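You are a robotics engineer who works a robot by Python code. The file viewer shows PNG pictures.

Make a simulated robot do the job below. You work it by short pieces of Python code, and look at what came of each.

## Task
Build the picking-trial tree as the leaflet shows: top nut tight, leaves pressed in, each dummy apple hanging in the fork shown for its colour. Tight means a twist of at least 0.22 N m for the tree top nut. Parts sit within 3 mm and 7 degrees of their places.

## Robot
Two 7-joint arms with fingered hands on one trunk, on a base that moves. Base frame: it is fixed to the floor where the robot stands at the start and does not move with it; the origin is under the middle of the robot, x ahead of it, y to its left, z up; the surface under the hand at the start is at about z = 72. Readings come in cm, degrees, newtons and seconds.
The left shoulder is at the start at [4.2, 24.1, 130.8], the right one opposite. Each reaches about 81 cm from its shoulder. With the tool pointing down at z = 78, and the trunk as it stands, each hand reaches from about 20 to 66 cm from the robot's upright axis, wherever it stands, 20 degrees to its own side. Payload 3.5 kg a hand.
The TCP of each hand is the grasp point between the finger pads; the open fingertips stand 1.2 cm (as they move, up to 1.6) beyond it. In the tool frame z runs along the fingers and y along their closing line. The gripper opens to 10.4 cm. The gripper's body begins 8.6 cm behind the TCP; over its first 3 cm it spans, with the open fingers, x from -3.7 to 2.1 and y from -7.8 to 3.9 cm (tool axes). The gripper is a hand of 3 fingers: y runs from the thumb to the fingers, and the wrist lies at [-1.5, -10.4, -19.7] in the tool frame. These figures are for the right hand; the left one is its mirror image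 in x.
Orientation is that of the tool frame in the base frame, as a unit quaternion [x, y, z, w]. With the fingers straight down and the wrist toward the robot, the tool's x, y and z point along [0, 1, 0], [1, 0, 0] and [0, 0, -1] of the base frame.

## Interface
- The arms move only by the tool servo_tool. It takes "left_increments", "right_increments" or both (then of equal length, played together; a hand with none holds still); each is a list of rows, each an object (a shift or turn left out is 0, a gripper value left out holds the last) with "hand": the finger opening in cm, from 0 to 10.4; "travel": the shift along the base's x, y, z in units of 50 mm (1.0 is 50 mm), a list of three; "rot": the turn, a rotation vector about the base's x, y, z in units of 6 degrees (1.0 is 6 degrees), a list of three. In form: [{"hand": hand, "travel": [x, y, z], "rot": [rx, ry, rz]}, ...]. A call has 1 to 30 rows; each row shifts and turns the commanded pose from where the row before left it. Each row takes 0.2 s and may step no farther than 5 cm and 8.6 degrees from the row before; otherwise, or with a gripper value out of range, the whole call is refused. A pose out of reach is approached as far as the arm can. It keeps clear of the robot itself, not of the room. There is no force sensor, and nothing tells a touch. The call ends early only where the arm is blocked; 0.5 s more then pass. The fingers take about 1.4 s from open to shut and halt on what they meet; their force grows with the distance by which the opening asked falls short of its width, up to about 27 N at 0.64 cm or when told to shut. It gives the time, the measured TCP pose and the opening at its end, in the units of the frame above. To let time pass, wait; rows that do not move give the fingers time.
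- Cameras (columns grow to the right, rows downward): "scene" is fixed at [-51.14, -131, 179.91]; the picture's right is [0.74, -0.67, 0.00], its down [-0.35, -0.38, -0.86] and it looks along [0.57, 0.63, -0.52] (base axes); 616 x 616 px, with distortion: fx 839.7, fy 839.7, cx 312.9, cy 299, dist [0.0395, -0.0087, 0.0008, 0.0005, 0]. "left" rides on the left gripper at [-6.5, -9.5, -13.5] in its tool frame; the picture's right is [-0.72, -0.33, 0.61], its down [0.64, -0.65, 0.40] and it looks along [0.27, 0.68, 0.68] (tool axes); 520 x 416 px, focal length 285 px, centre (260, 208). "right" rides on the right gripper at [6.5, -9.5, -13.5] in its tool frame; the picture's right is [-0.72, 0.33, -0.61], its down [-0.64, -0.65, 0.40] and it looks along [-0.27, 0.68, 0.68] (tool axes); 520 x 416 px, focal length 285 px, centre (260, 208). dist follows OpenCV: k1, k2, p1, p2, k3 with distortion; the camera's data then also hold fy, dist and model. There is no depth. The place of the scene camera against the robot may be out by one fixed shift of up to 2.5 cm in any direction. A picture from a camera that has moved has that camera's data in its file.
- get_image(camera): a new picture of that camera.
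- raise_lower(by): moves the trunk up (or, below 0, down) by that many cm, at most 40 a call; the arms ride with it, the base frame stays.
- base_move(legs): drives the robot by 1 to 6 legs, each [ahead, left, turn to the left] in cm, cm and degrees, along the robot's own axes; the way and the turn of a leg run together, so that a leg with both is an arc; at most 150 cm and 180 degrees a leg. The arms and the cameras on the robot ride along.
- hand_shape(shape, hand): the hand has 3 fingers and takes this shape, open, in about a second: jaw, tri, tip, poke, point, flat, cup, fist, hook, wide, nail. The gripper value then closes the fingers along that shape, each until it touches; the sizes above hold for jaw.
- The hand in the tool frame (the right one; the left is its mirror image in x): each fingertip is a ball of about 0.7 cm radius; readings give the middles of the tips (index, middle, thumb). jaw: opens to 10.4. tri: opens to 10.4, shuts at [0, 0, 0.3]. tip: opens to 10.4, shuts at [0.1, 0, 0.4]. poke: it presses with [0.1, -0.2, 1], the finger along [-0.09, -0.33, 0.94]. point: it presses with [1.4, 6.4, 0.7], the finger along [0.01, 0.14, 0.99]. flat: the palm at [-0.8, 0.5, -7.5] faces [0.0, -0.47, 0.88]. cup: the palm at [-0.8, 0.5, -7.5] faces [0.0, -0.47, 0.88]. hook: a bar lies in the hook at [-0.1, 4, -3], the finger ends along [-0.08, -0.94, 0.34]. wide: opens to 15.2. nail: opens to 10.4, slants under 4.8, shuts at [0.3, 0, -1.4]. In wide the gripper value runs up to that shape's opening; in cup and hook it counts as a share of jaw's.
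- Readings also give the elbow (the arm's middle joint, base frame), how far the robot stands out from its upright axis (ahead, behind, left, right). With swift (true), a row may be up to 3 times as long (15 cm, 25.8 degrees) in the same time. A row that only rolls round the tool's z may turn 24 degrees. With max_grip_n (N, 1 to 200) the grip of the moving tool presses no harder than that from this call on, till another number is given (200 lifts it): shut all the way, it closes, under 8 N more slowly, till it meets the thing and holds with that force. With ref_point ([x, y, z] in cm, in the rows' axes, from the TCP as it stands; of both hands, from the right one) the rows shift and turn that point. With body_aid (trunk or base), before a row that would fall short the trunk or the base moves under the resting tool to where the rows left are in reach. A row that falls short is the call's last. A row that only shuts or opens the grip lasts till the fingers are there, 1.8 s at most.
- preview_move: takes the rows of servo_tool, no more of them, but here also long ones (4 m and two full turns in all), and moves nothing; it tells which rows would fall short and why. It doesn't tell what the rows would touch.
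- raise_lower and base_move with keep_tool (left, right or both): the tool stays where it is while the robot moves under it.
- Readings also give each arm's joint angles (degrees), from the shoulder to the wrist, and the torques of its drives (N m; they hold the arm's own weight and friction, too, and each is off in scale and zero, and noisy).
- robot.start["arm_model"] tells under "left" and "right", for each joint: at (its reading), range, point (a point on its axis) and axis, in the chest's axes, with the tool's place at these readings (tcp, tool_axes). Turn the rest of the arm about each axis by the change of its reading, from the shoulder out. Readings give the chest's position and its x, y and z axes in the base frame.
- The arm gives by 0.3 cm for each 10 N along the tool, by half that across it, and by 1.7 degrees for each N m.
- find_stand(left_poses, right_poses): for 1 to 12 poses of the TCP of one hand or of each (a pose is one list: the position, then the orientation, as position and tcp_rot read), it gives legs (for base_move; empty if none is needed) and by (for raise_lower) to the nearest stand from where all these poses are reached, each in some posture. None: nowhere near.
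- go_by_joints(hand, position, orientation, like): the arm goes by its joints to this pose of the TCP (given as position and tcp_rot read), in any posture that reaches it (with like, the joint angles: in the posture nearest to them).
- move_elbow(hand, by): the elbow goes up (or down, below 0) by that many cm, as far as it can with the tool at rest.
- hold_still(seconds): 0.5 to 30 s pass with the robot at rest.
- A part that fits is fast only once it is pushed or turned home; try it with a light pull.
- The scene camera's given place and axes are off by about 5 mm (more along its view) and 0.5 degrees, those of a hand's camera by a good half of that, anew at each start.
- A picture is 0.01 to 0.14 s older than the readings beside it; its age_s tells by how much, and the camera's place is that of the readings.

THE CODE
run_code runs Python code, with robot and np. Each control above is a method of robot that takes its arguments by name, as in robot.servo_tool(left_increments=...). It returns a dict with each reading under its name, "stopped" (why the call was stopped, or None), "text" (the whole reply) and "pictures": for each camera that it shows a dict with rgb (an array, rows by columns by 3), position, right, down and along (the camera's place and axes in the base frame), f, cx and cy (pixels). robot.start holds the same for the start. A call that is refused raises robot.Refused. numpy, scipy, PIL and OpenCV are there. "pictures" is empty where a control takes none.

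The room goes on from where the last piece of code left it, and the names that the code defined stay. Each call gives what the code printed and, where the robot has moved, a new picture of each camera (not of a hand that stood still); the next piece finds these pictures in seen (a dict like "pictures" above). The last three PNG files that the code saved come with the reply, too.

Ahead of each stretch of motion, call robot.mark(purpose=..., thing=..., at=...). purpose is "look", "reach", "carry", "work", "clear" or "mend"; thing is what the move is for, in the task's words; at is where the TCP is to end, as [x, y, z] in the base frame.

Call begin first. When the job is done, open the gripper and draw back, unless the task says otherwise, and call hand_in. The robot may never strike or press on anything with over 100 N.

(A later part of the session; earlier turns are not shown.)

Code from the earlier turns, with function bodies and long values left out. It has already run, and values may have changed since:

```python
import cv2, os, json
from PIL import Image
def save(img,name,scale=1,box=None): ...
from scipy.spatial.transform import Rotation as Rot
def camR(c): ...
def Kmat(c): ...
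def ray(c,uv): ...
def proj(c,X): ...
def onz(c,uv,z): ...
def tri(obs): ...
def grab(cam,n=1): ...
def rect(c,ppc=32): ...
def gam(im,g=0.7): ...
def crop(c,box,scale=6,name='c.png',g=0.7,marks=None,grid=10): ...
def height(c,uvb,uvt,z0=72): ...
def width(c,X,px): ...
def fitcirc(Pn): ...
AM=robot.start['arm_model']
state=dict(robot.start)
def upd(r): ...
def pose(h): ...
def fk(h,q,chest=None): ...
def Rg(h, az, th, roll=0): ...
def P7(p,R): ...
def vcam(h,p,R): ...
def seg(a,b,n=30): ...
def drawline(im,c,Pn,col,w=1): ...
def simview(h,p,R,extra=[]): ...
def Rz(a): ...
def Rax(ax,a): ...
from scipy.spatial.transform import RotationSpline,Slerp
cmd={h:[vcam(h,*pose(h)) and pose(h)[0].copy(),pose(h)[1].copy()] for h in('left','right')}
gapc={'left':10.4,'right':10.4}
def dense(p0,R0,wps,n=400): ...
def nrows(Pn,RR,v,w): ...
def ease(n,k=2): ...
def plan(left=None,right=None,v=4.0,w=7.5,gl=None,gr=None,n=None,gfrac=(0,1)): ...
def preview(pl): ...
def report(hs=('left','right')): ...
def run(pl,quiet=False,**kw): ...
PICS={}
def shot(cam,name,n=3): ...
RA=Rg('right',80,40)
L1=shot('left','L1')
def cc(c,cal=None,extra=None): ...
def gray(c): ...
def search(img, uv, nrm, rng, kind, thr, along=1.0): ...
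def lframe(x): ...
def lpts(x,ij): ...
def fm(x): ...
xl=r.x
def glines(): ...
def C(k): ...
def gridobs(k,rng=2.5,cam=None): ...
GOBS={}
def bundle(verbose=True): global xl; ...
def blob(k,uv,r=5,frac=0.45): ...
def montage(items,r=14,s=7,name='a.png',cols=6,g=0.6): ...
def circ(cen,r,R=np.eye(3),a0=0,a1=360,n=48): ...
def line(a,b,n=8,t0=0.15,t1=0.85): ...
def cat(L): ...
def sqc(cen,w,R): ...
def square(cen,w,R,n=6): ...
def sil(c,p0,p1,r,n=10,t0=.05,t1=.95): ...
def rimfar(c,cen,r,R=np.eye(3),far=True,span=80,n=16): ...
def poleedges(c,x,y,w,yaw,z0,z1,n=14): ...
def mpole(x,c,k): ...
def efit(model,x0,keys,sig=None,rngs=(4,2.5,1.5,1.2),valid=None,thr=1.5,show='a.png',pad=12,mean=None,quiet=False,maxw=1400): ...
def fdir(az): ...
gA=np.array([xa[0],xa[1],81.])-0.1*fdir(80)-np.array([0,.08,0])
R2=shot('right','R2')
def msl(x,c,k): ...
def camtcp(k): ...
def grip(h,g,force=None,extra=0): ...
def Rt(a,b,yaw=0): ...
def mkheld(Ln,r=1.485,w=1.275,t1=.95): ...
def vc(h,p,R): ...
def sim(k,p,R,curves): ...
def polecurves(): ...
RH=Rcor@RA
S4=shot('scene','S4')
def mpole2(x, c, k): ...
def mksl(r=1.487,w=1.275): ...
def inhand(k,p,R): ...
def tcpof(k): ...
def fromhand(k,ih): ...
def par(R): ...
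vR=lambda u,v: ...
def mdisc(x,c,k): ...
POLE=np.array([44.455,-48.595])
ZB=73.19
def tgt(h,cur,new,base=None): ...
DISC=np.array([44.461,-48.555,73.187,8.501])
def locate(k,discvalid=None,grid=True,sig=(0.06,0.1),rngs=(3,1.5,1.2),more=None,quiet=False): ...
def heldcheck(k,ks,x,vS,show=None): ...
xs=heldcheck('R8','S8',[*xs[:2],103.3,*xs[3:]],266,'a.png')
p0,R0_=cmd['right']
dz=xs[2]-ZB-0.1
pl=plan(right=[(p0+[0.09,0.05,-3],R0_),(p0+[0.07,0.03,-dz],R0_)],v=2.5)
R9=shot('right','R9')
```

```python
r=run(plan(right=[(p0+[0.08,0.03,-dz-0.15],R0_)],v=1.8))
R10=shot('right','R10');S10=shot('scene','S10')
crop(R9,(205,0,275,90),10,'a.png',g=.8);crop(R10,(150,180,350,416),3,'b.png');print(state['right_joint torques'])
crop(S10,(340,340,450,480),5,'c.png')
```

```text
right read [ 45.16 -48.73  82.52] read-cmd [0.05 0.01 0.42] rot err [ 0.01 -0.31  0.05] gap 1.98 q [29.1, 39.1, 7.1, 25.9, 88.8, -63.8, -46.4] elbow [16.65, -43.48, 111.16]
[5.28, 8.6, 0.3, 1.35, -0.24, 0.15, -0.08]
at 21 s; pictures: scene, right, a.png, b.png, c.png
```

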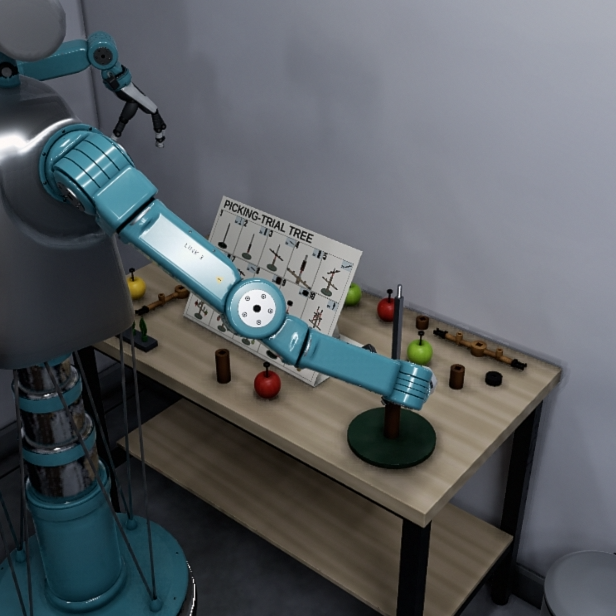

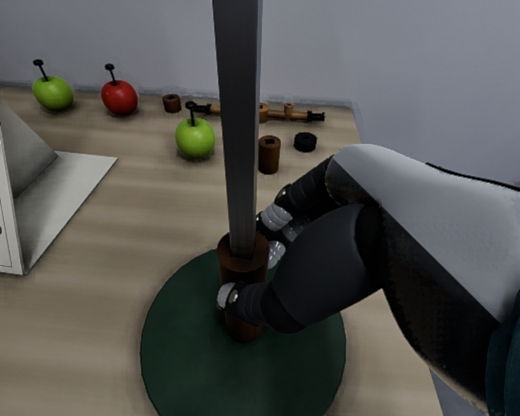

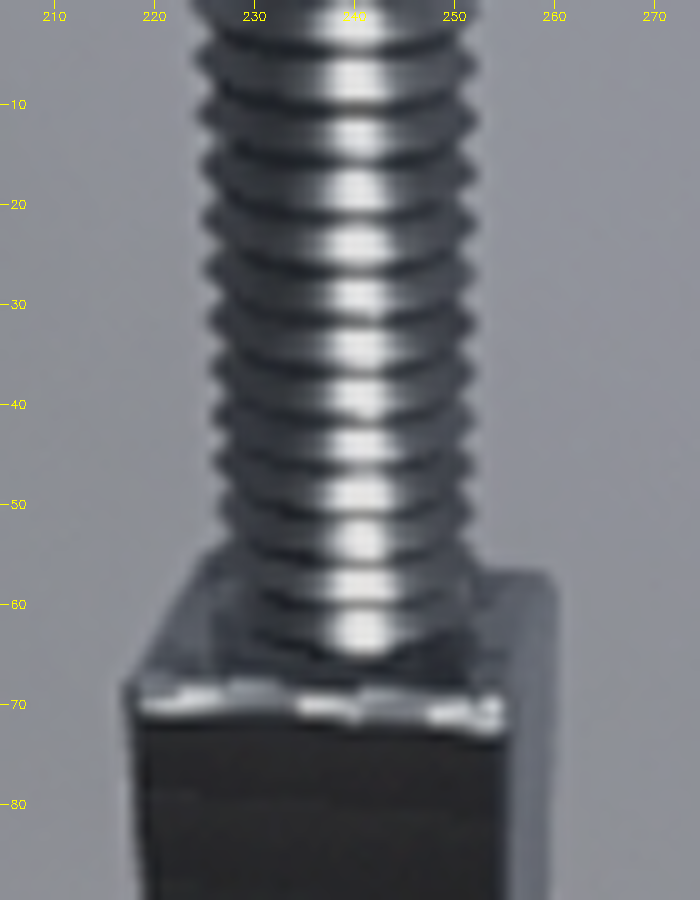

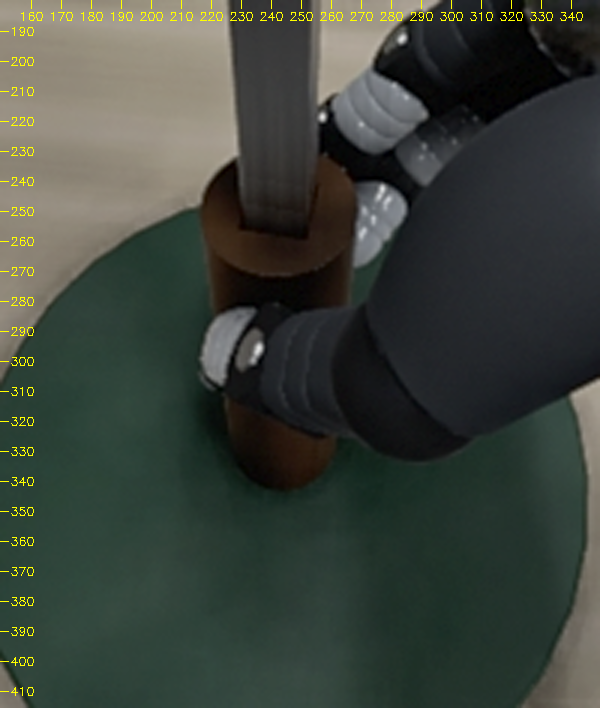

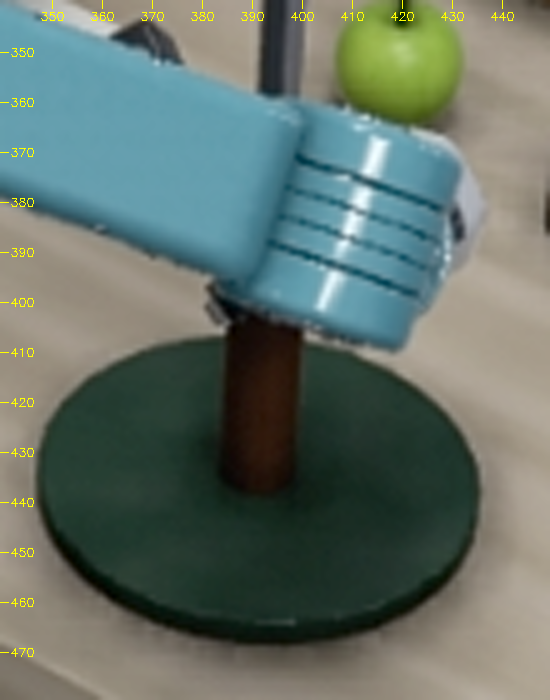

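```python
locate('R9',lambda u,v:((u<215)|(u>275))&(v>335));locate('R10',lambda u,v:(u<215)|(v>340))
def onx(c,uv,x):
    d=ray(c,uv);return c['position']+d*(x-c['position'][0])/d[0]
c=C('R9');a=onx(c,(240,5.5),44.15);b=onx(c,(240.5,60.5),44.15);print('pitch',(a[2]-b[2])/11,'shoulder',onx(c,(238,69),43.92),'dia',np.linalg.norm(onx(c,(224.3,16),44.5)-onx(c,(252.5,16.5),44.5)))
crop(L1,(270,50,410,220),6,'a.png',g=.6);crop(L1,(350,155,520,280),6,'b.png',g=.6);crop(R2,(0,280,120,380),8,'c.png',g=.55)
```

```text
locate R9 [-0.04  0.04 -0.1   0.16 -0.06  0.03] [57, 34] med 0.1
locate R10 [ 0.01  0.06 -0.05  0.1  -0.03  0.02] [50] med 0.13
pitch 0.12293594470966954 shoulder [ 43.92 -48.7  103.98] dia 0.811316928157759
at 21 s; pictures: a.png, b.png, c.png
```

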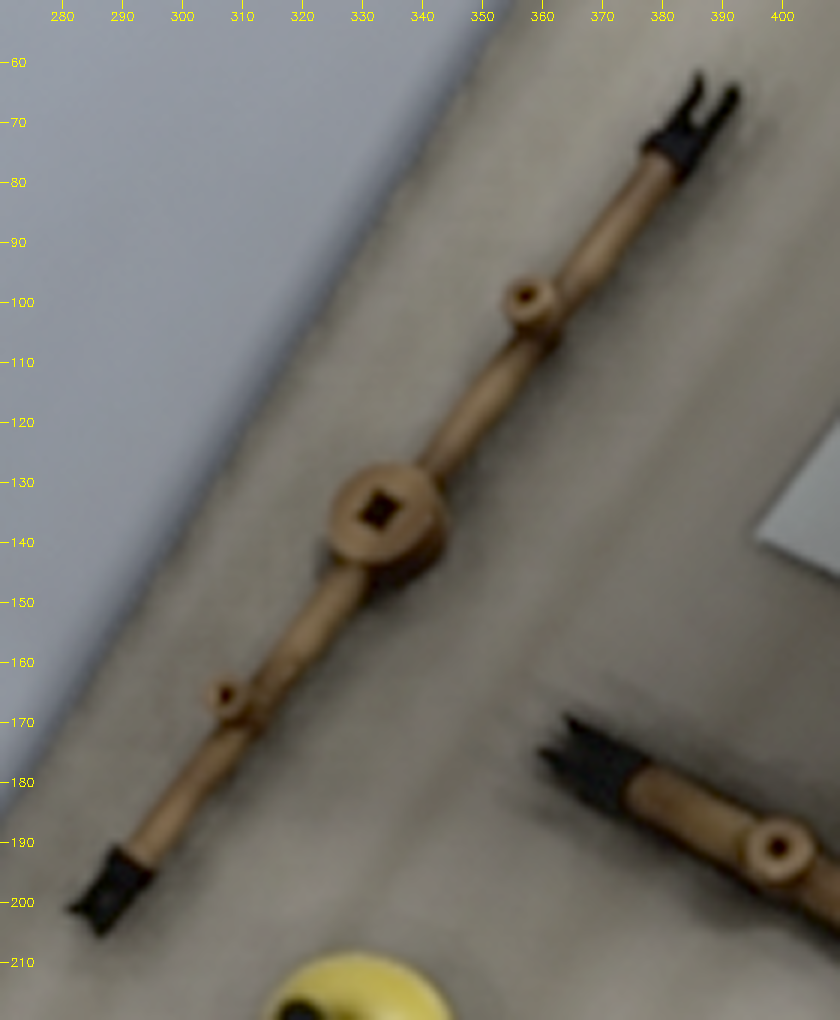

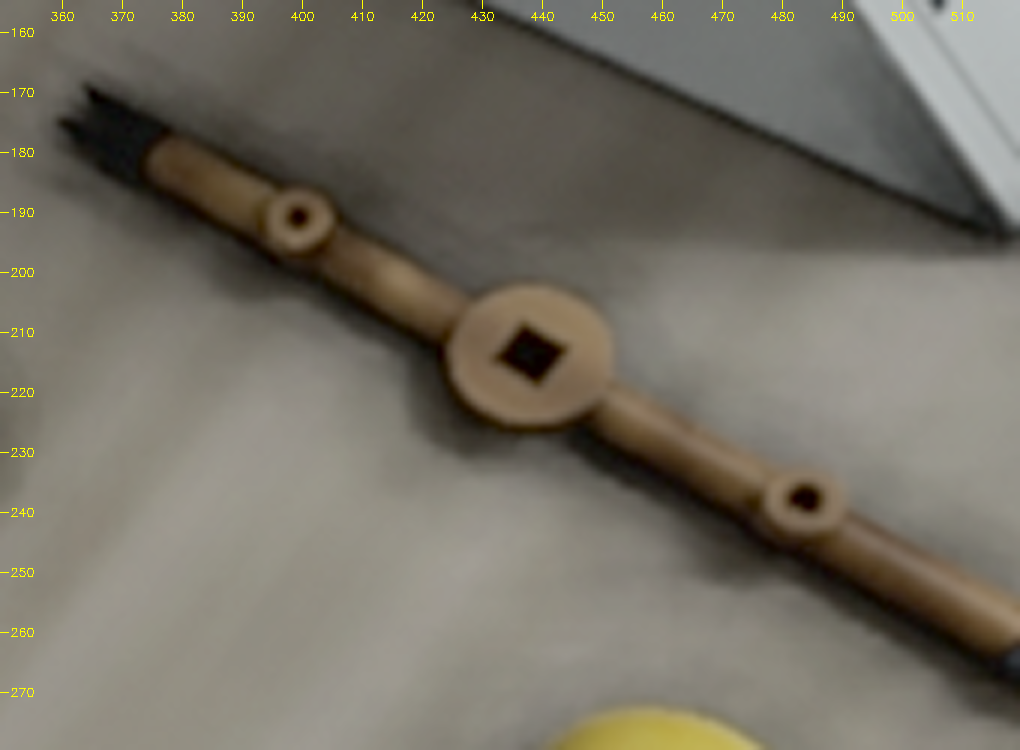

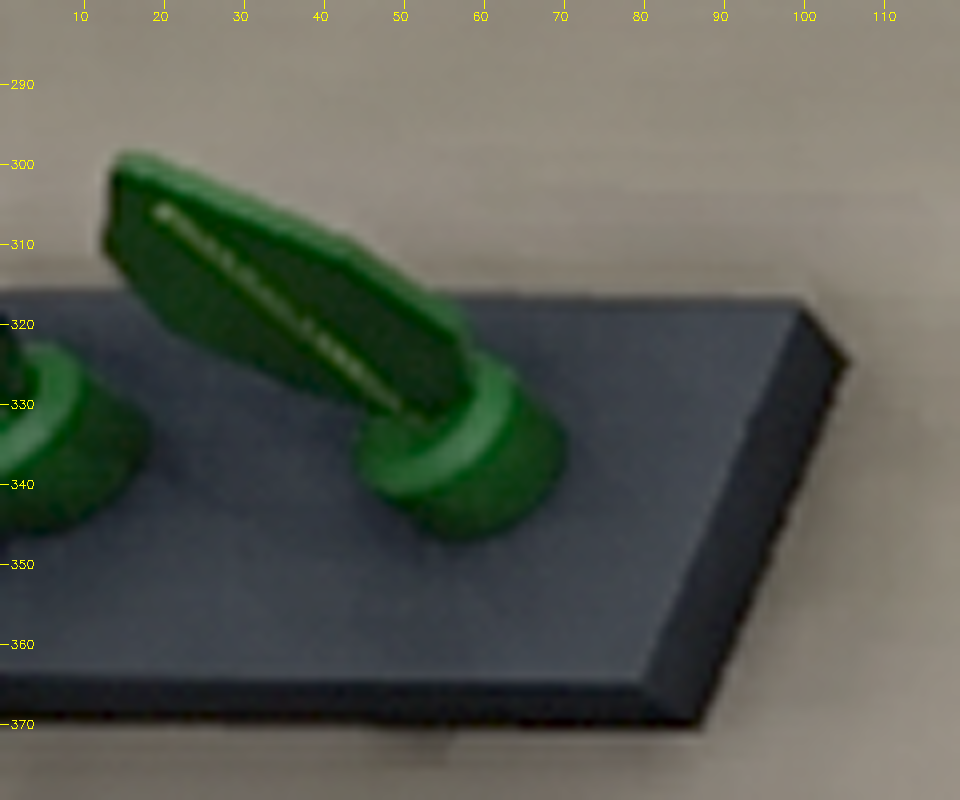

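```python
c=C('L1')
hL=onz(c,(332.9,134.7),74.1);s1=onz(c,(357.3,98.9),74.9);s2=onz(c,(307.3,165.5),74.9);f1=onz(c,(389.3,63),73.6);f2=onz(c,(283.6,203.3),73.6)
print('long',hL,s1,s2,f1,f2,np.linalg.norm(s1-s2)/2,np.linalg.norm(f1-f2)/2,np.degrees(np.arctan2(*(s1-s2)[1::-1])))
hM=onz(c,(438,213.6),74.1);s1=onz(c,(399.3,190.8),74.9);s2=onz(c,(483.7,237.6),74.9);f1=onz(c,(361.7,171.8),73.6)
print('mid',hM,s1,s2,f1,np.linalg.norm(s1-s2)/2,np.linalg.norm((f1-hM)[:2]),np.degrees(np.arctan2(*(s1-s2)[1::-1])))
print('socket',tri([(C('L1'),(483.7,237.6)),(C('R1'),(27.5,227))]))
print('leaflet foot',onz(c,(396,139),72.3),onz(c,(517,194),72.3),onz(C('S4'),(370,348),72.3))
o,Rl=lframe(xl);print('leaflet TL',o-Rl[:,0]*1.0-Rl[:,1]*3.3,'table back corner',onz(c,(250,219),72),onz(c,(382,0),72))
print('leaf',tri([(C('R2'),(15,304)),(C('R1'),(16.5,323)),(C('S4'),(141,319))]))
print('holder',[onz(C('R2'),u,73.3) for u in[(99.5,317),(80,365),(0,364)]])
crop(S4,(100,260,210,370),8,'a.png',g=.5)
for th in(30,40):
  for nm,ps in dict(L=[P7([hL[0],hL[1],73.4],Rg('left',-84,th))],Lboth=[P7([44.5,-48.6,108],Rg('left',-86,th)),P7([44.5,-48.6,85.5],Rg('left',-86,th))]).items():
    r=robot.find_stand(left_poses=ps);print(nm,th,r['legs'],r['by'])
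```

```text
long [69.53 22.62 74.1 ] [69.89 15.11 74.9 ] [69.11 30.12 74.9 ] [70.24  6.5  73.6 ] [68.55 38.74 73.6 ] 7.514804822103641 16.14136055363635 -87.0112467317523
mid [46.81 24.01 74.1 ] [53.06 24.52 74.9 ] [40.58 23.46 74.9 ] [60.45 25.19 73.6 ] 6.265741961551832 13.68509578498329 4.867413691711487
socket (array([40.59, 23.43, 74.78]), [array([-0. , -0.1]), array([-0.1,  0. ])])
leaflet foot [60.14 17.13 72.3 ] [41.48 15.61 72.3 ] [ 63.63 -24.75  72.3 ]
leaflet TL [56.22 16.85 98.66] table back corner [73.4  46.49 72.  ] [81.93 -5.06 72.  ]
leaf (array([27.67, 11.29, 79.12]), [array([ 0.7, -0.5]), array([0.1, 0.2]), array([-0.2, -0. ])])
holder [array([29.86,  9.35, 73.3 ]), array([26.33,  8.77, 73.3 ]), array([25.49, 14.49, 73.3 ])]
L 30 [] -30.0
Lboth 30 [[7.5, -22.5, 0.0]] -20.0
L 40 [] -30.0
Lboth 40 [[7.5, -22.5, 0.0]] -10.0
at 21 s; pictures: scene, a.png
```

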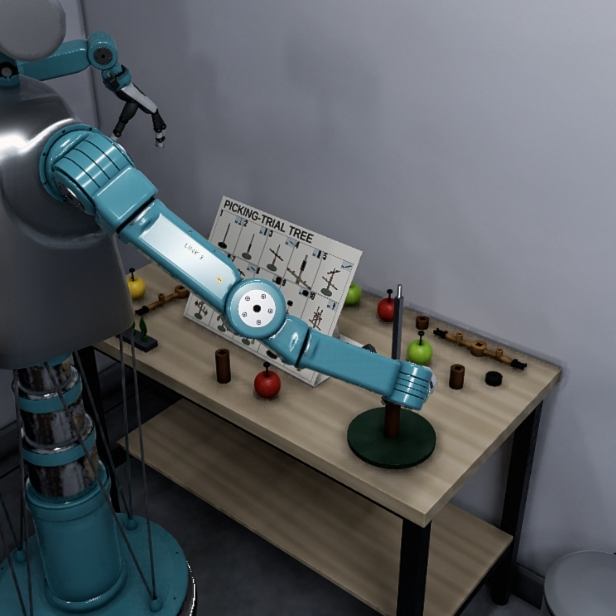

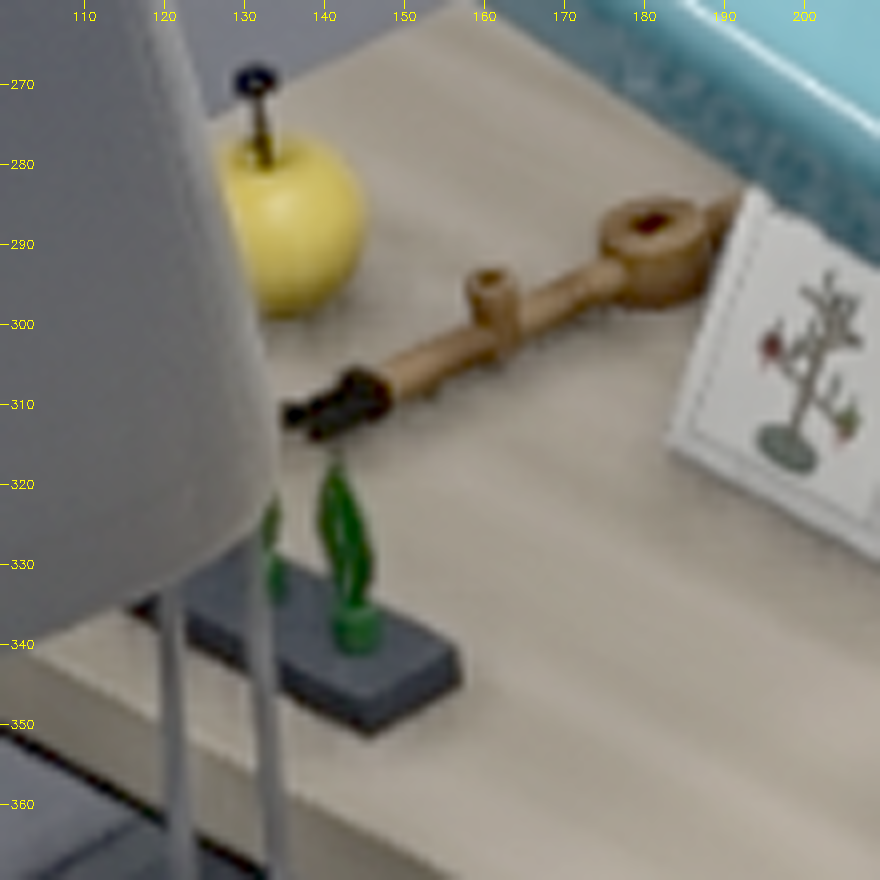

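```python
def jac(h,q,chest):
    p,R,pts,ax=fk(h,q,chest);return p,R,np.vstack([np.cross(ax,p-pts).T,ax.T*20]),pts
LIM=np.array(AM['left']['range'])
def iktrack(h,q0,Ps,Rs,chest=None,W=None,sub=3):
    q=np.array(q0,float);out=[];W=np.ones(7) if W is None else np.array(W)
    for i in range(1,len(Ps)):
        sl=Slerp([0,1],Rot.from_matrix([Rs[i-1],Rs[i]]))
        for s in np.linspace(0,1,sub+1)[1:]:
            P_=Ps[i-1]+s*(Ps[i]-Ps[i-1]);R_=sl(s).as_matrix()
            for it in range(4):
                p,R,J,pts=jac(h,q,chest);e=np.r_[P_-p,20*Rot.from_matrix(R_@R.T).as_rotvec()]
                Jw=J*W;dq=W*(Jw.T@np.linalg.solve(Jw@Jw.T+0.5*np.eye(6),e));q=np.clip(q+np.degrees(dq),LIM[:,0],LIM[:,1])
        out.append((q.copy(),np.linalg.norm(e)))
    return out
def simk(k0,k1,mid=()):
    a,b=PICS[k0],PICS[k1];Pn,RR=dense(*a['cmd'],list(mid)+[tuple(b['cmd'])],15)
    o=iktrack(a['cam'],a['q'],Pn,RR.as_matrix(),a['chest']);print(k0,k1,o[-1][0].round(0),np.array(b['q']).round(0),fk(a['cam'],o[-1][0],a['chest'])[2][3],fk(a['cam'],b['q'],a['chest'])[2][3])
simk('R0','R1');simk('L0','L1');simk('R1','R2');simk('R3','R4',[(gA+[0.5,0,9.5],None),([43,-22,99],None),([46.5,-38,112],RH)]);simk('R8','R9');simk('R9','R10')
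c=C('S4')
for uv in[(133,322),(128,280),(122,255),(60,356),(0,368),(100,341)]:
    d=ray(c,uv);p=c['position'];t=-((p[:2]-[-0.43,0])@d[:2])/(d[:2]@d[:2]);X=p+t*d;print(uv,X,np.linalg.norm(X[:2]-[-0.43,0]))
    for rr in(17,):
        a=d[:2]@d[:2];b=2*(p[:2]-[-.43,0])@d[:2];cq=(p[:2]-[-.43,0])@(p[:2]-[-.43,0])-rr*rr;D=b*b-4*a*cq
        if D>0: print('   r',rr,p+d*(-b-np.sqrt(D))/(2*a))
for uv in[(192,577),(185,560),(170,535)]:
    d=ray(c,uv);p=c['position'];t=-((p[:2]-[-0.43,0])@d[:2])/(d[:2]@d[:2]);X=p+t*d;print('base',uv,X,np.linalg.norm(X[:2]-[-0.43,0]))
for z in (15,20,25,30): print('shelf',z,onz(c,(514,540),z),onz(c,(117,442),z))
print('bin',[tri([(C('S4'),(600,590)),(C('R5'),(381,347))])])
```

```text
R0 R1 [-28.   6. -12. 124.  18. -43.  29.] [-26.  13. -17. 125.  13. -42.  41.] [ -9.03 -26.56 103.61] [ -8.12 -29.81 103.69]
L0 L1 [  40.   32.    1.   98.   37. -112.   -5.] [ 67.  67. -57.  99.  74. -78.  18.] [ 21.62  40.18 112.13] [ 17.23  50.9  125.89]
R1 R2 [-21.   4. -22. 105.   7. -30.  38.] [-19.   8. -26. 106.   2. -30.  48.] [ -5.82 -25.22 102.15] [ -5.05 -27.08 102.03]
R3 R4 [ 25.  63.  13.  83.  91. -82.  16.] [ 22.  67.  10.  84.  96. -78.  15.] [ 11.37 -51.26 119.78] [ 10.36 -52.04 121.2 ]
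R8 R9 [ 12.  47.  10.  62.  90. -65. -19.] [ 12.  47.  10.  62.  89. -66. -19.] [ 10.06 -46.54 111.24] [ 10.12 -46.49 111.2 ]
R9 R10 [ 29.  39.   7.  25.  89. -63. -47.] [ 29.  39.   7.  26.  89. -64. -46.] [ 16.82 -43.34 111.04] [ 16.77 -43.4  111.07]
(133, 322) [14.97 -8.38 93.04] 17.533054459814963
(128, 280) [ 15.09  -8.46 102.2 ] 17.67158423362874
(122, 255) [ 14.72  -8.2  107.43] 17.225842412503415
(60, 356) [ 2.68 -1.3  87.55] 3.3683106936986795
   r 17 [ -3.76 -16.67  98.43]
(0, 368) [-7.42  2.31 87.9 ] 7.363163631510116
   r 17 [-12.23 -12.23  97.88]
(100, 341) [ 9.47 -4.8  89.52] 11.003638243859646
   r 17 [  3.82 -16.46  97.82]
base (192, 577) [ 19.39 -11.83  22.4 ] 23.081622646783988
base (185, 560) [ 18.5  -11.09  28.11] 21.941958780049628
base (170, 535) [16.41 -9.44 36.35] 19.308527506672995
shelf 15 [ 89.56 -52.8   15.  ] [35.96 49.47 15.  ]
shelf 20 [ 85.26 -55.16  20.  ] [33.3  43.98 20.  ]
shelf 25 [ 80.96 -57.52  25.  ] [30.63 38.5  25.  ]
shelf 30 [ 76.66 -59.89  30.  ] [27.97 33.01 30.  ]
bin [(array([ 71.06, -83.48,  38.32]), [array([-0.7,  0.3]), array([ 0.3, -0.4])])]
at 21 s; pictures: none, as the robot has not moved
```

```python
print(height(C('S4'),(223.5,379.5),blob('S4',(221.8,352),3),71.9))
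sB=onz(C('S4'),blob('S4',(221.8,352),3),78.9);print(sB)
robot.mark(purpose='clear',thing='longest trunk sleeve',at=[44.3,-53.2,87])
r=grip('right',7.0)
p0,R0_=cmd['right']
preB=np.array([sB[0],sB[1],77.2])-RA[:,2]*8
pl=plan(right=[(p0-R0_[:,2]*6.5,R0_),([35,-52,91],None),([32,-36,91],RA),(preB,RA)]);r=preview(pl);print(pl['right']['P'])
```

```text
(array([ 32.85, -11.1 ,  71.9 ]), np.float64(78.98790225645604), array([-0.34,  0.03]))
[ 32.98 -11.04  78.9 ]
right gap 7.26 tips [[0.6, 4.17, 0.34], [-1.14, 4.24, 0.45], [0.01, -4.41, 0.34]] stopped None t 23.0
every row is in reach
right fingertips at the last pose, as now bent (base frame): [[36.3, -16.1, 83.5], [36.1, -17.4, 82.4], [27.8, -15.1, 83.2]]
[[ 45.11 -48.74  82.1 ]
 [ 45.11 -49.64  83.07]
 [ 45.04 -51.43  85.03]
 [ 43.99 -52.69  88.23]
 [ 40.34 -52.52  89.77]
 [ 36.51 -52.24  90.77]
 [ 33.8  -49.97  91.  ]
 [ 32.91 -46.1   91.  ]
 [ 32.37 -42.17  91.  ]
 [ 32.06 -38.21  91.  ]
 [ 32.   -34.25  90.92]
 [ 32.   -30.34  90.22]
 [ 32.01 -26.59  88.95]
 [ 32.02 -22.98  87.29]
 [ 32.05 -19.5   85.38]
 [ 32.07 -17.23  84.02]
 [ 32.09 -16.1   83.33]]
at 23 s; pictures: scene, right
```

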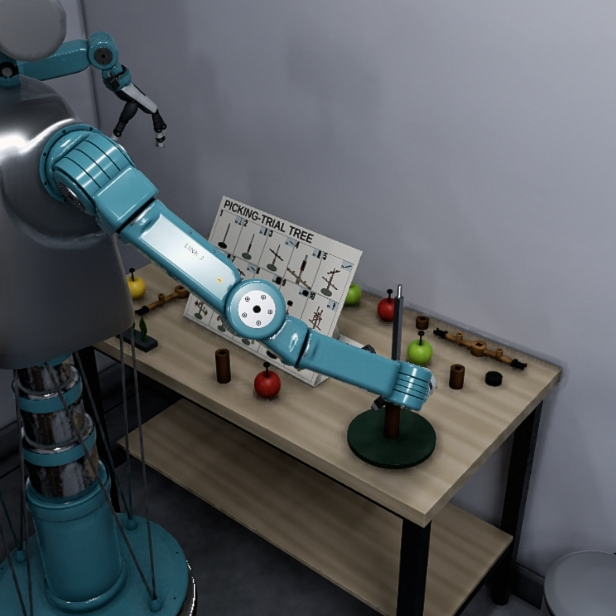

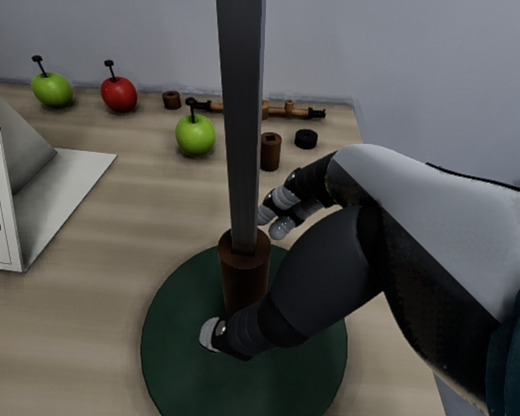

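```python
R11=shot('right','R11')
def handsph(h,g):
    S=[];hg=max(g,0)/2
    def chain(pts,rs,n=3):
        for i in range(len(pts)-1):
            for t in np.linspace(0,1,n,endpoint=False): S.append([*(np.array(pts[i])*(1-t)+np.array(pts[i+1])*t),rs[i]*(1-t)+rs[i+1]*t])
        S.append([*pts[-1],rs[-1]])
    chain([(0.6,hg+.65,.35),(0.8,2.2+hg*.8,-1.9),(1.0,3.2+hg*.5,-4.4),(1.2,2.6,-8.6)],[.8,.95,1.05,1.3])
    chain([(-1.1,hg+.65,.4),(-1.3,2.2+hg*.8,-1.9),(-1.5,3.2+hg*.5,-4.4),(-1.7,2.6,-8.6)],[.8,.95,1.05,1.3])
    chain([(0,-hg-.8,.3),(0,-2.0-hg*.75,-2.3),(0,-2.8-hg*.4,-5.3),(-.3,-3,-9)],[.85,1.0,1.3,2.0])
    chain([(-.8,1,-10),(-.9,-2.5,-12),(-1.3,-6,-14.8),(-1.5,-10.4,-19.7)],[2.9,3.2,4.0,4.6],2)
    chain([(2.5,-8.5,-15),(6.5,-9.8,-14)],[1.5,2.2],2)
    S=np.array(S)
    if h=='left': S[:,0]*=-1
    return S
OBS={}
def cap(a,b,r): return ('cap',np.array(a,float),np.array(b,float),r)
def box(c,R,hs): return ('box',np.array(c,float),np.array(R),np.array(hs,float))
def odist(o,X):
    if o[0]=='cap':
        a,b,r=o[1:];d=b-a;t=np.clip((X-a)@d/max(d@d,1e-9),0,1);return np.linalg.norm(X-a-t[:,None]*d,axis=1)-r
    if o[0]=='cyl':
        c,z0,z1,r=o[1:];dr=np.linalg.norm(X[:,:2]-c,axis=1)-r;dz=np.maximum(z0-X[:,2],X[:,2]-z1);return np.hypot(np.maximum(dr,0),np.maximum(dz,0))+np.minimum(np.maximum(dr,dz),0)
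    c,R,hs=o[1:];q=np.abs((X-c)@R)-hs;return np.linalg.norm(np.maximum(q,0),axis=1)+np.minimum(q.max(1),0)
def cyl(c,z0,z1,r): return ('cyl',np.array(c[:2],float),z0,z1,r)
TY=8.2;ZT=71.92
o,Rl=lframe(xl)
OBS['table']=box([54.3,-9.5,ZT-1.5],Rz(TY),[27.6,53.3,1.5])
OBS['wall']=box(np.array([82.7,-5,120])+fdir(TY)*5,Rz(TY),[5,200,120])
OBS['leaflet']=box(o+Rl[:,0]*20.1+Rl[:,1]*11.7,Rl,[21.3,15.2,.3])
lf=np.degrees(np.arctan2(Rl[1,0],Rl[0,0]))+90
OBS['leaffoot']=box([52.5,-4.5,72.2],Rz(lf),[9.5,21.2,.3]);OBS['strut']=box([56,-4.3,80],Rz(lf),[5,15,8])
OBS['pole']=cap([*POLE,73],[*POLE,105.9],.85);OBS['disc']=cyl(POLE,71.9,73.2,8.5);OBS['trunk']=cyl(POLE,73,84.2,1.5)
APP=dict(red1=[36.22,-21.52],green1=[67.98,-35.3],yel1=[58.22,35.97],yel2=[37.91,31.28],red2=[76.31,-18.45],green2=[74.2,-7.3])
for k,v in APP.items(): OBS[k]=cap([*v,74.5],[*v,74.5],2.8);OBS[k+'_s']=cap([*v,76],[*v,79.4],.65)
OBS['slB']=cyl(sB,72,79,1.5);OBS['slC']=cyl([67.26,-46.16],72,76.4,1.5);OBS['slD']=cyl([79.64,-26.14],72,73.9,1.5);OBS['nut']=cyl([74.2,-50.6],72,73.5,1.8)
OBS['brL']=cap([70.2,6.5,73.2],[68.6,38.7,73.2],1.2);OBS['brM']=cap([60.4,25.2,73.2],[33.2,22.8,73.2],1.2);OBS['brS']=cap([79,-30.4,73.2],[82.3,-52.7,73.2],1.2)
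OBS['holder']=box([26.5,20,75.5],Rz(TY),[1.9,11.2,3.7])
def chestnow(): return (np.array(state['chest position']),np.array(state['chest axes']).T)
def bodysph(h,p,R,g,q=None,chest=None,held=None):
    S=handsph(h,g);X=p+S[:,:3]@R.T;r=S[:,3];nm=['hand']*len(r)
    if q is not None:
        pts=fk(h,q,chest)[2];A=np.vstack([seg(pts[1],pts[3],7),seg(pts[3],pts[5],8)]);X=np.vstack([X,A]);r=np.r_[r,[5.5]*6,6.2,6.2,[4.6]*7];nm+=['upper']*7+['fore']*8
    if held is not None: X=np.vstack([X,p+held[:,:3]@R.T]);r=np.r_[r,held[:,3]];nm+=['held']*len(held)
    return X,r,nm
def clear(h,Ps,Rs,g=None,q0=None,chest=None,held=None,skip=(),lim=3.0,arm=True):
    g=gapc[h] if g is None else g;chest=chest or chestnow();q0=state[h+'_joint angles'] if q0 is None else q0
    qs=[(np.array(q0),0)]+iktrack(h,q0,Ps,Rs,chest) if arm else [(None,0)]*len(Ps);best={}
    for i,(p,R,(q,e)) in enumerate(zip(Ps,Rs,qs)):
        X,r,nm=bodysph(h,p,R,g,q,chest,held)
        for k,o in OBS.items():
            if k in skip: continue
            d=odist(o,X)-r
            for part in set(nm):
                m=d[[n==part for n in nm]].min()
                if m<best.get((k,part),(lim,))[0]: best[(k,part)]=(round(float(m),1),i)
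    print(h,'clearances',best,*(('end q',qs[-1][0].round(0),'max ik err',round(max(e for q,e in qs),2),'elbow',fk(h,qs[-1][0],chest)[2][3]) if arm else ()))
    return qs[-1][0]
def chk(pl,**kw):
    for h,d in pl.items(): clear(h,d['P'],d['R'],**kw)
chk(pl)
```

```text
right clearances {('pole', 'hand'): (1.9, 0), ('trunk', 'hand'): (1.3, 1)} end q [-26.   8.   1. 113.  43. -41.   8.] max ik err 0.0 elbow [ -7.96 -28.54 103.31]
at 23 s; pictures: none, as the robot has not moved
```

```python
robot.mark(purpose='reach',thing='second trunk sleeve',at=[float(sB[0]),float(sB[1]),77.2])
r=run(pl)
R12=shot('right','R12');S12=shot('scene','S12')
GOBS['R12']=gridobs('R12',2.5);locate('R12');GOBS['R12']=gridobs('R12',1.2)
u=proj(C('R12'),sB);print(u)
def mstand(r=1.487,w=1.275):
    def m(x,c,k):
        cen=np.array(x[:3]);L=[sil(c,cen,[x[0],x[1],ZT],r,n=12)]
        L+=[square(cen,w,Rz(x[3])),circ(cen,r,n=40)] if k[0]!='S' else [rimfar(c,cen,r)]
        return cat(L)
    return m
crop(R12,(u[0]-50,u[1]-40,u[0]+50,u[1]+70),7,'a.png',marks=[u])
```

```text
right read [ 32.06 -16.    83.5 ] read-cmd [-0.03  0.1   0.17] rot err [-0.08 -0.11  0.11] gap 7.22 q [-26.0, 12.1, -1.7, 113.2, 41.7, -37.7, 12.6] elbow [-7.52, -30.39, 103.73]
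locate R12 [ 0.    0.07 -0.07  0.09 -0.04 -0.12] [209] med 0.22
[190.27 275.7 ]
at 27 s; pictures: scene, right, a.png
```

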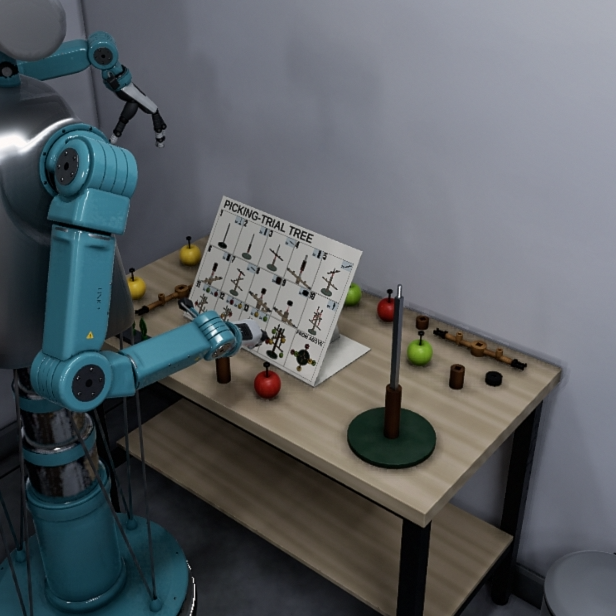

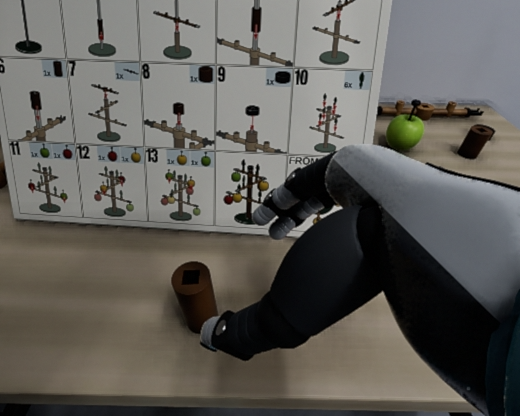

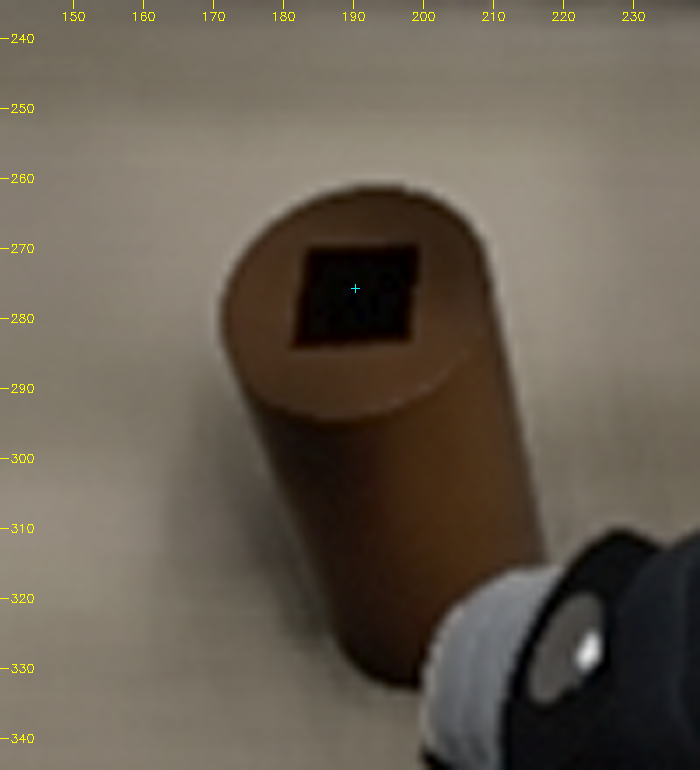

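```python
xb=efit(mstand(),[*sB,-8],['R12','S4'],valid={'R12':lambda u,v:~((u>198)&(v>310))},show='a.png')
def grasp_at(h,cen,az,th,fo=0.15,yo=-0.3):
    R=Rg(h,az,th);return np.array(cen,float)-fo*fdir(az)-yo*R[:,1],R
gB,RB=grasp_at('right',[xb[0],xb[1],xb[2]-1.7],76,40)
pl=plan(right=[(gB,RB)],v=2.5);chk(pl);print(gB)
```

```text
fit [32.899, -11.083, 78.884, 12.497] sd [0.018, 0.013, 0.031, 1.435] {'R12': (85, 0.14), 'S4': (40, 0.1)}
right clearances {('red1_s', 'hand'): (2.5, 4), ('slB', 'hand'): (1.7, 5)} end q [-21.   3.  -6.  98.  36. -27.   9.] max ik err 0.0 elbow [ -5.91 -25.27 102.23]
[ 33.15 -11.3   77.18]
at 27 s; pictures: a.png
```

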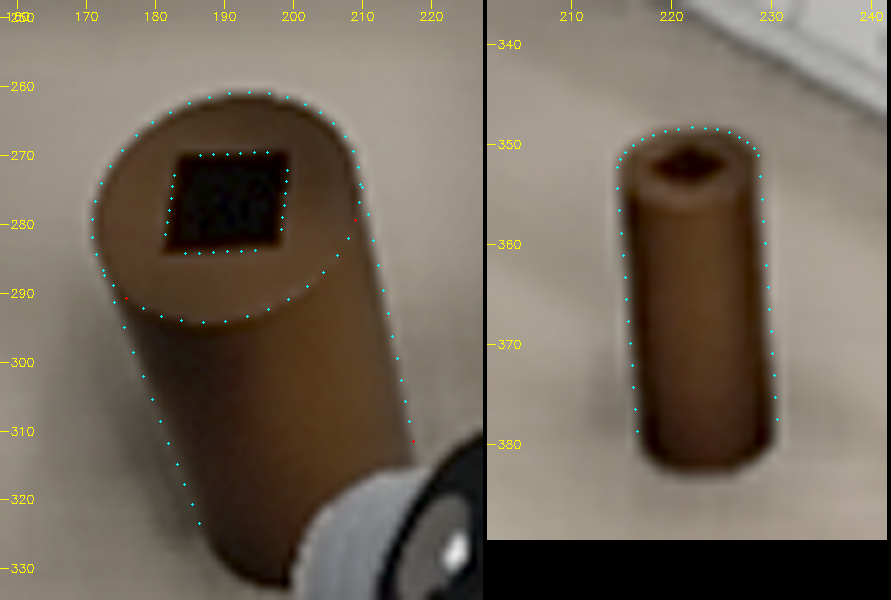

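```python
r=run(pl);r=grip('right',0,12)
R13=shot('right','R13');locate('R13')
xh=efit(mkheld(7),[*xb[:3],0,0,xb[3]],['R13'],valid={'R13':lambda u,v:(v<282)&~((u>255)&(v<248))},sig=[1,1,.05,3,3,10],show='a.png',pad=40)
ihB=inhand('R13',xh[:3]-7*Rt(*xh[3:6])[:,2],Rt(*xh[3:6]));print(ihB[0])
```

```text
right read [ 33.2  -11.19  77.35] read-cmd [0.05 0.11 0.17] rot err [-0.04 -0.03  0.33] gap 7.22 q [-20.5, 9.1, -12.2, 98.1, 29.5, -23.4, 22.0] elbow [-5.27, -28.29, 102.16]
right gap 2.09 tips [[0.71, 1.58, 0.42], [-1.14, 1.5, 0.41], [-0.05, -2.21, 0.33]] stopped None t 30.9
locate R13 [-0.07  0.    0.09 -0.01 -0.06 -0.03] [126] med 0.14
fit [32.486, -11.056, 78.981, 2.826, -3.138, 14.246] sd [0.021, 0.006, 0.028, 0.222, 0.382, 1.202] {'R13': (68, 0.13)}
[-3.   -0.27  4.36]
at 31 s; pictures: scene, right, a.png
```

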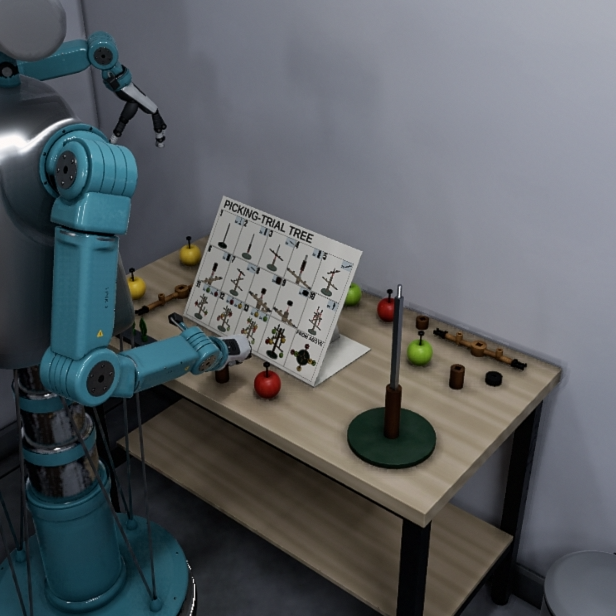

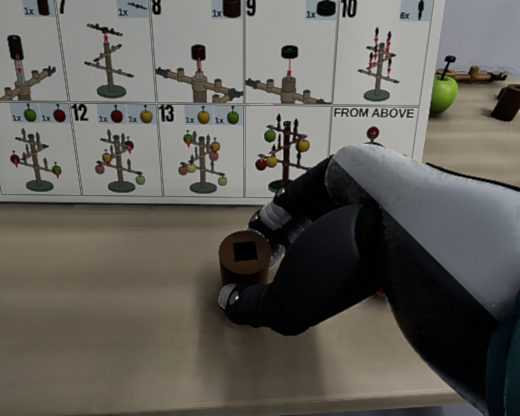

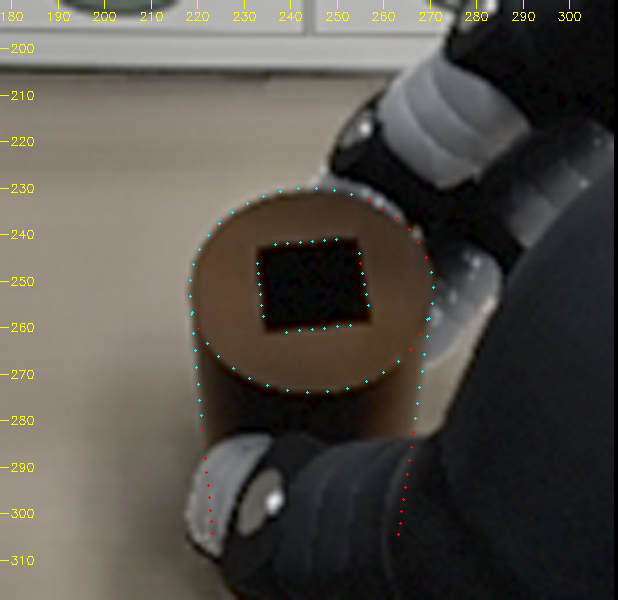

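```python
def cell(k,i0,j0,i1,j1,ppc=60):
    c=C(k);u,v=np.meshgrid(np.arange(i0,i1,1/ppc/xl[6]),np.arange(j0,j1,1/ppc/xl[7]))
    uv=proj(c,lpts(xl,np.c_[u.ravel(),v.ravel()])).reshape(*u.shape,2).astype(np.float32)
    return gam(cv2.remap(PICS[k]['rgb'],uv[...,0],uv[...,1],cv2.INTER_LANCZOS4),.6)
Image.fromarray(np.hstack([cell('R13',0,2,3,3,55)])).save('a.png')
Image.fromarray(np.hstack([cell('R13',3,2,4,3,80),cell('R13',4,1,5,2,80)])).save('b.png')
Image.fromarray(np.hstack([cell('R0',3,2,5,3,80)])).save('c.png')
```

```text
at 31 s; pictures: a.png, b.png, c.png
```

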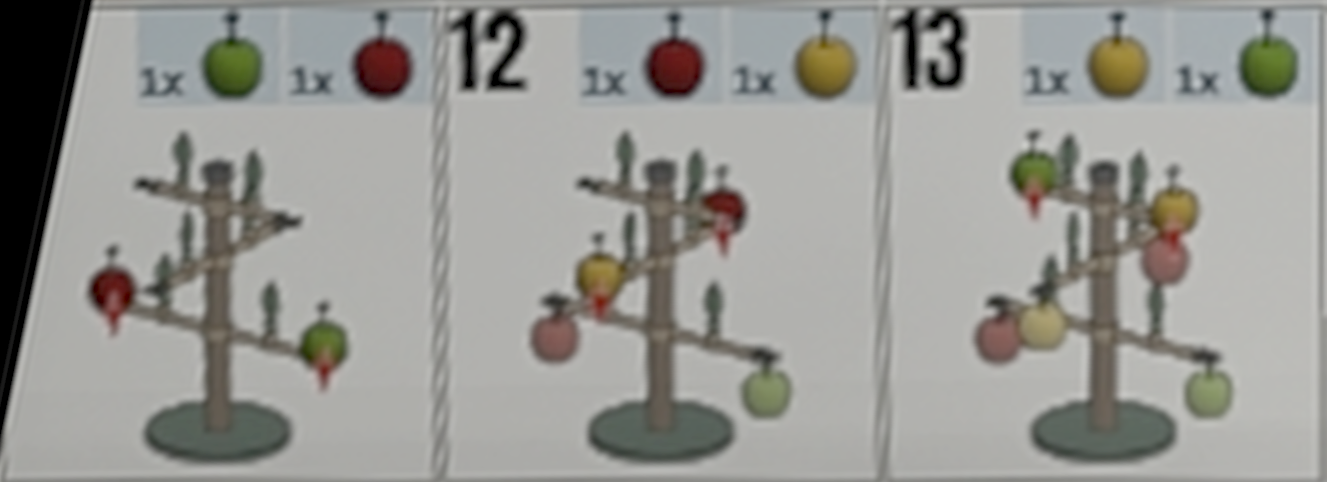

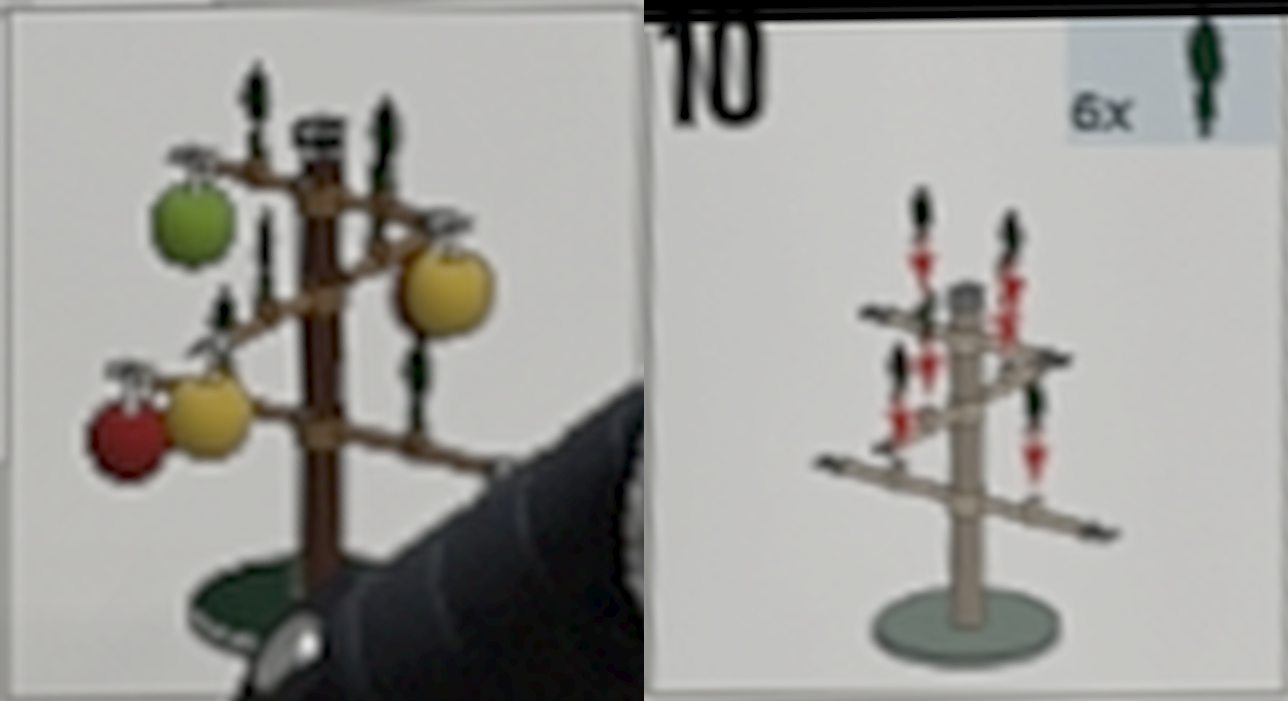

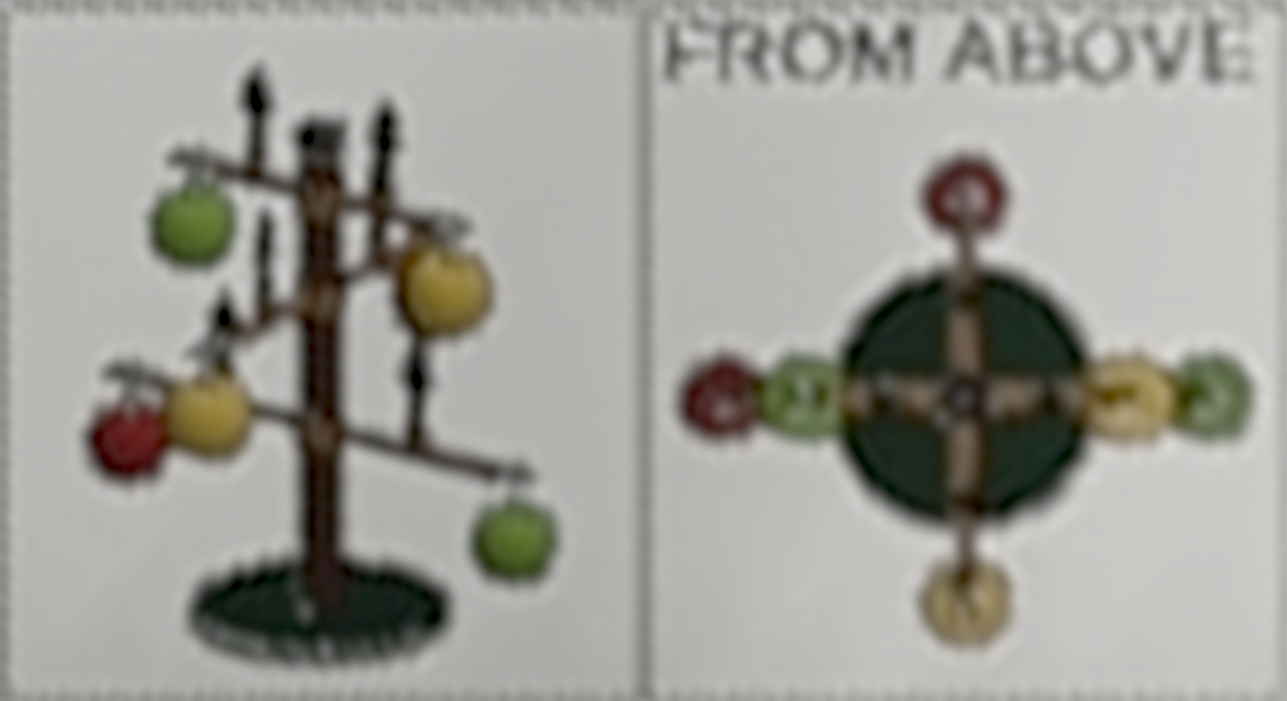

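```python
del OBS['slB']
p0,R0_=cmd['right']
heldB=np.array([[*(ihB[0]+ihB[1][:,2]*t),1.5] for t in(1,3.5,6)])
pl=plan(right=[(p0+[0,0,8],None),([32,-19,96],None),([31,-30,102],None)]);r=preview(pl);chk(pl,held=heldB,skip=['table'])
def chest_at(x,y,hd,dz=0):
    return (np.array([x,y,130.9+dz])+Rz(hd)@np.array([2.5,0,0]),Rz(hd)@Rax([0,1,0],3.43))
RL=Rg('left',-87,28);gL=np.array([69.53,22.62,73.7])
ch=chest_at(-.43,0,-30,-12)
Pn,RR=dense(*cmd['left'],[([66,29,98],RL),(gL-RL[:,2]*10,RL),(gL,RL)],20)
q=clear('left',Pn,RR.as_matrix(),g=7,chest=ch)
```

```text
every row is in reach
right fingertips at the last pose, as now bent (base frame): [[32.7, -29.6, 102.2], [32.3, -30.9, 101.1], [28.9, -29.3, 101.9]]
right clearances {('red1_s', 'hand'): (2.9, 0)} end q [-36.  31.  33. 139.  66. -59.  30.] max ik err 0.0 elbow [ -9.76 -41.02 109.9 ]
left clearances {('wall', 'hand'): (2.4, 16), ('table', 'hand'): (0.1, 19), ('brL', 'hand'): (2.1, 19)} end q [ 42.  67. -76.  58. 140. -10. -14.] max ik err 0.0 elbow [ 37.04  36.82 107.81]
at 31 s; pictures: scene
```

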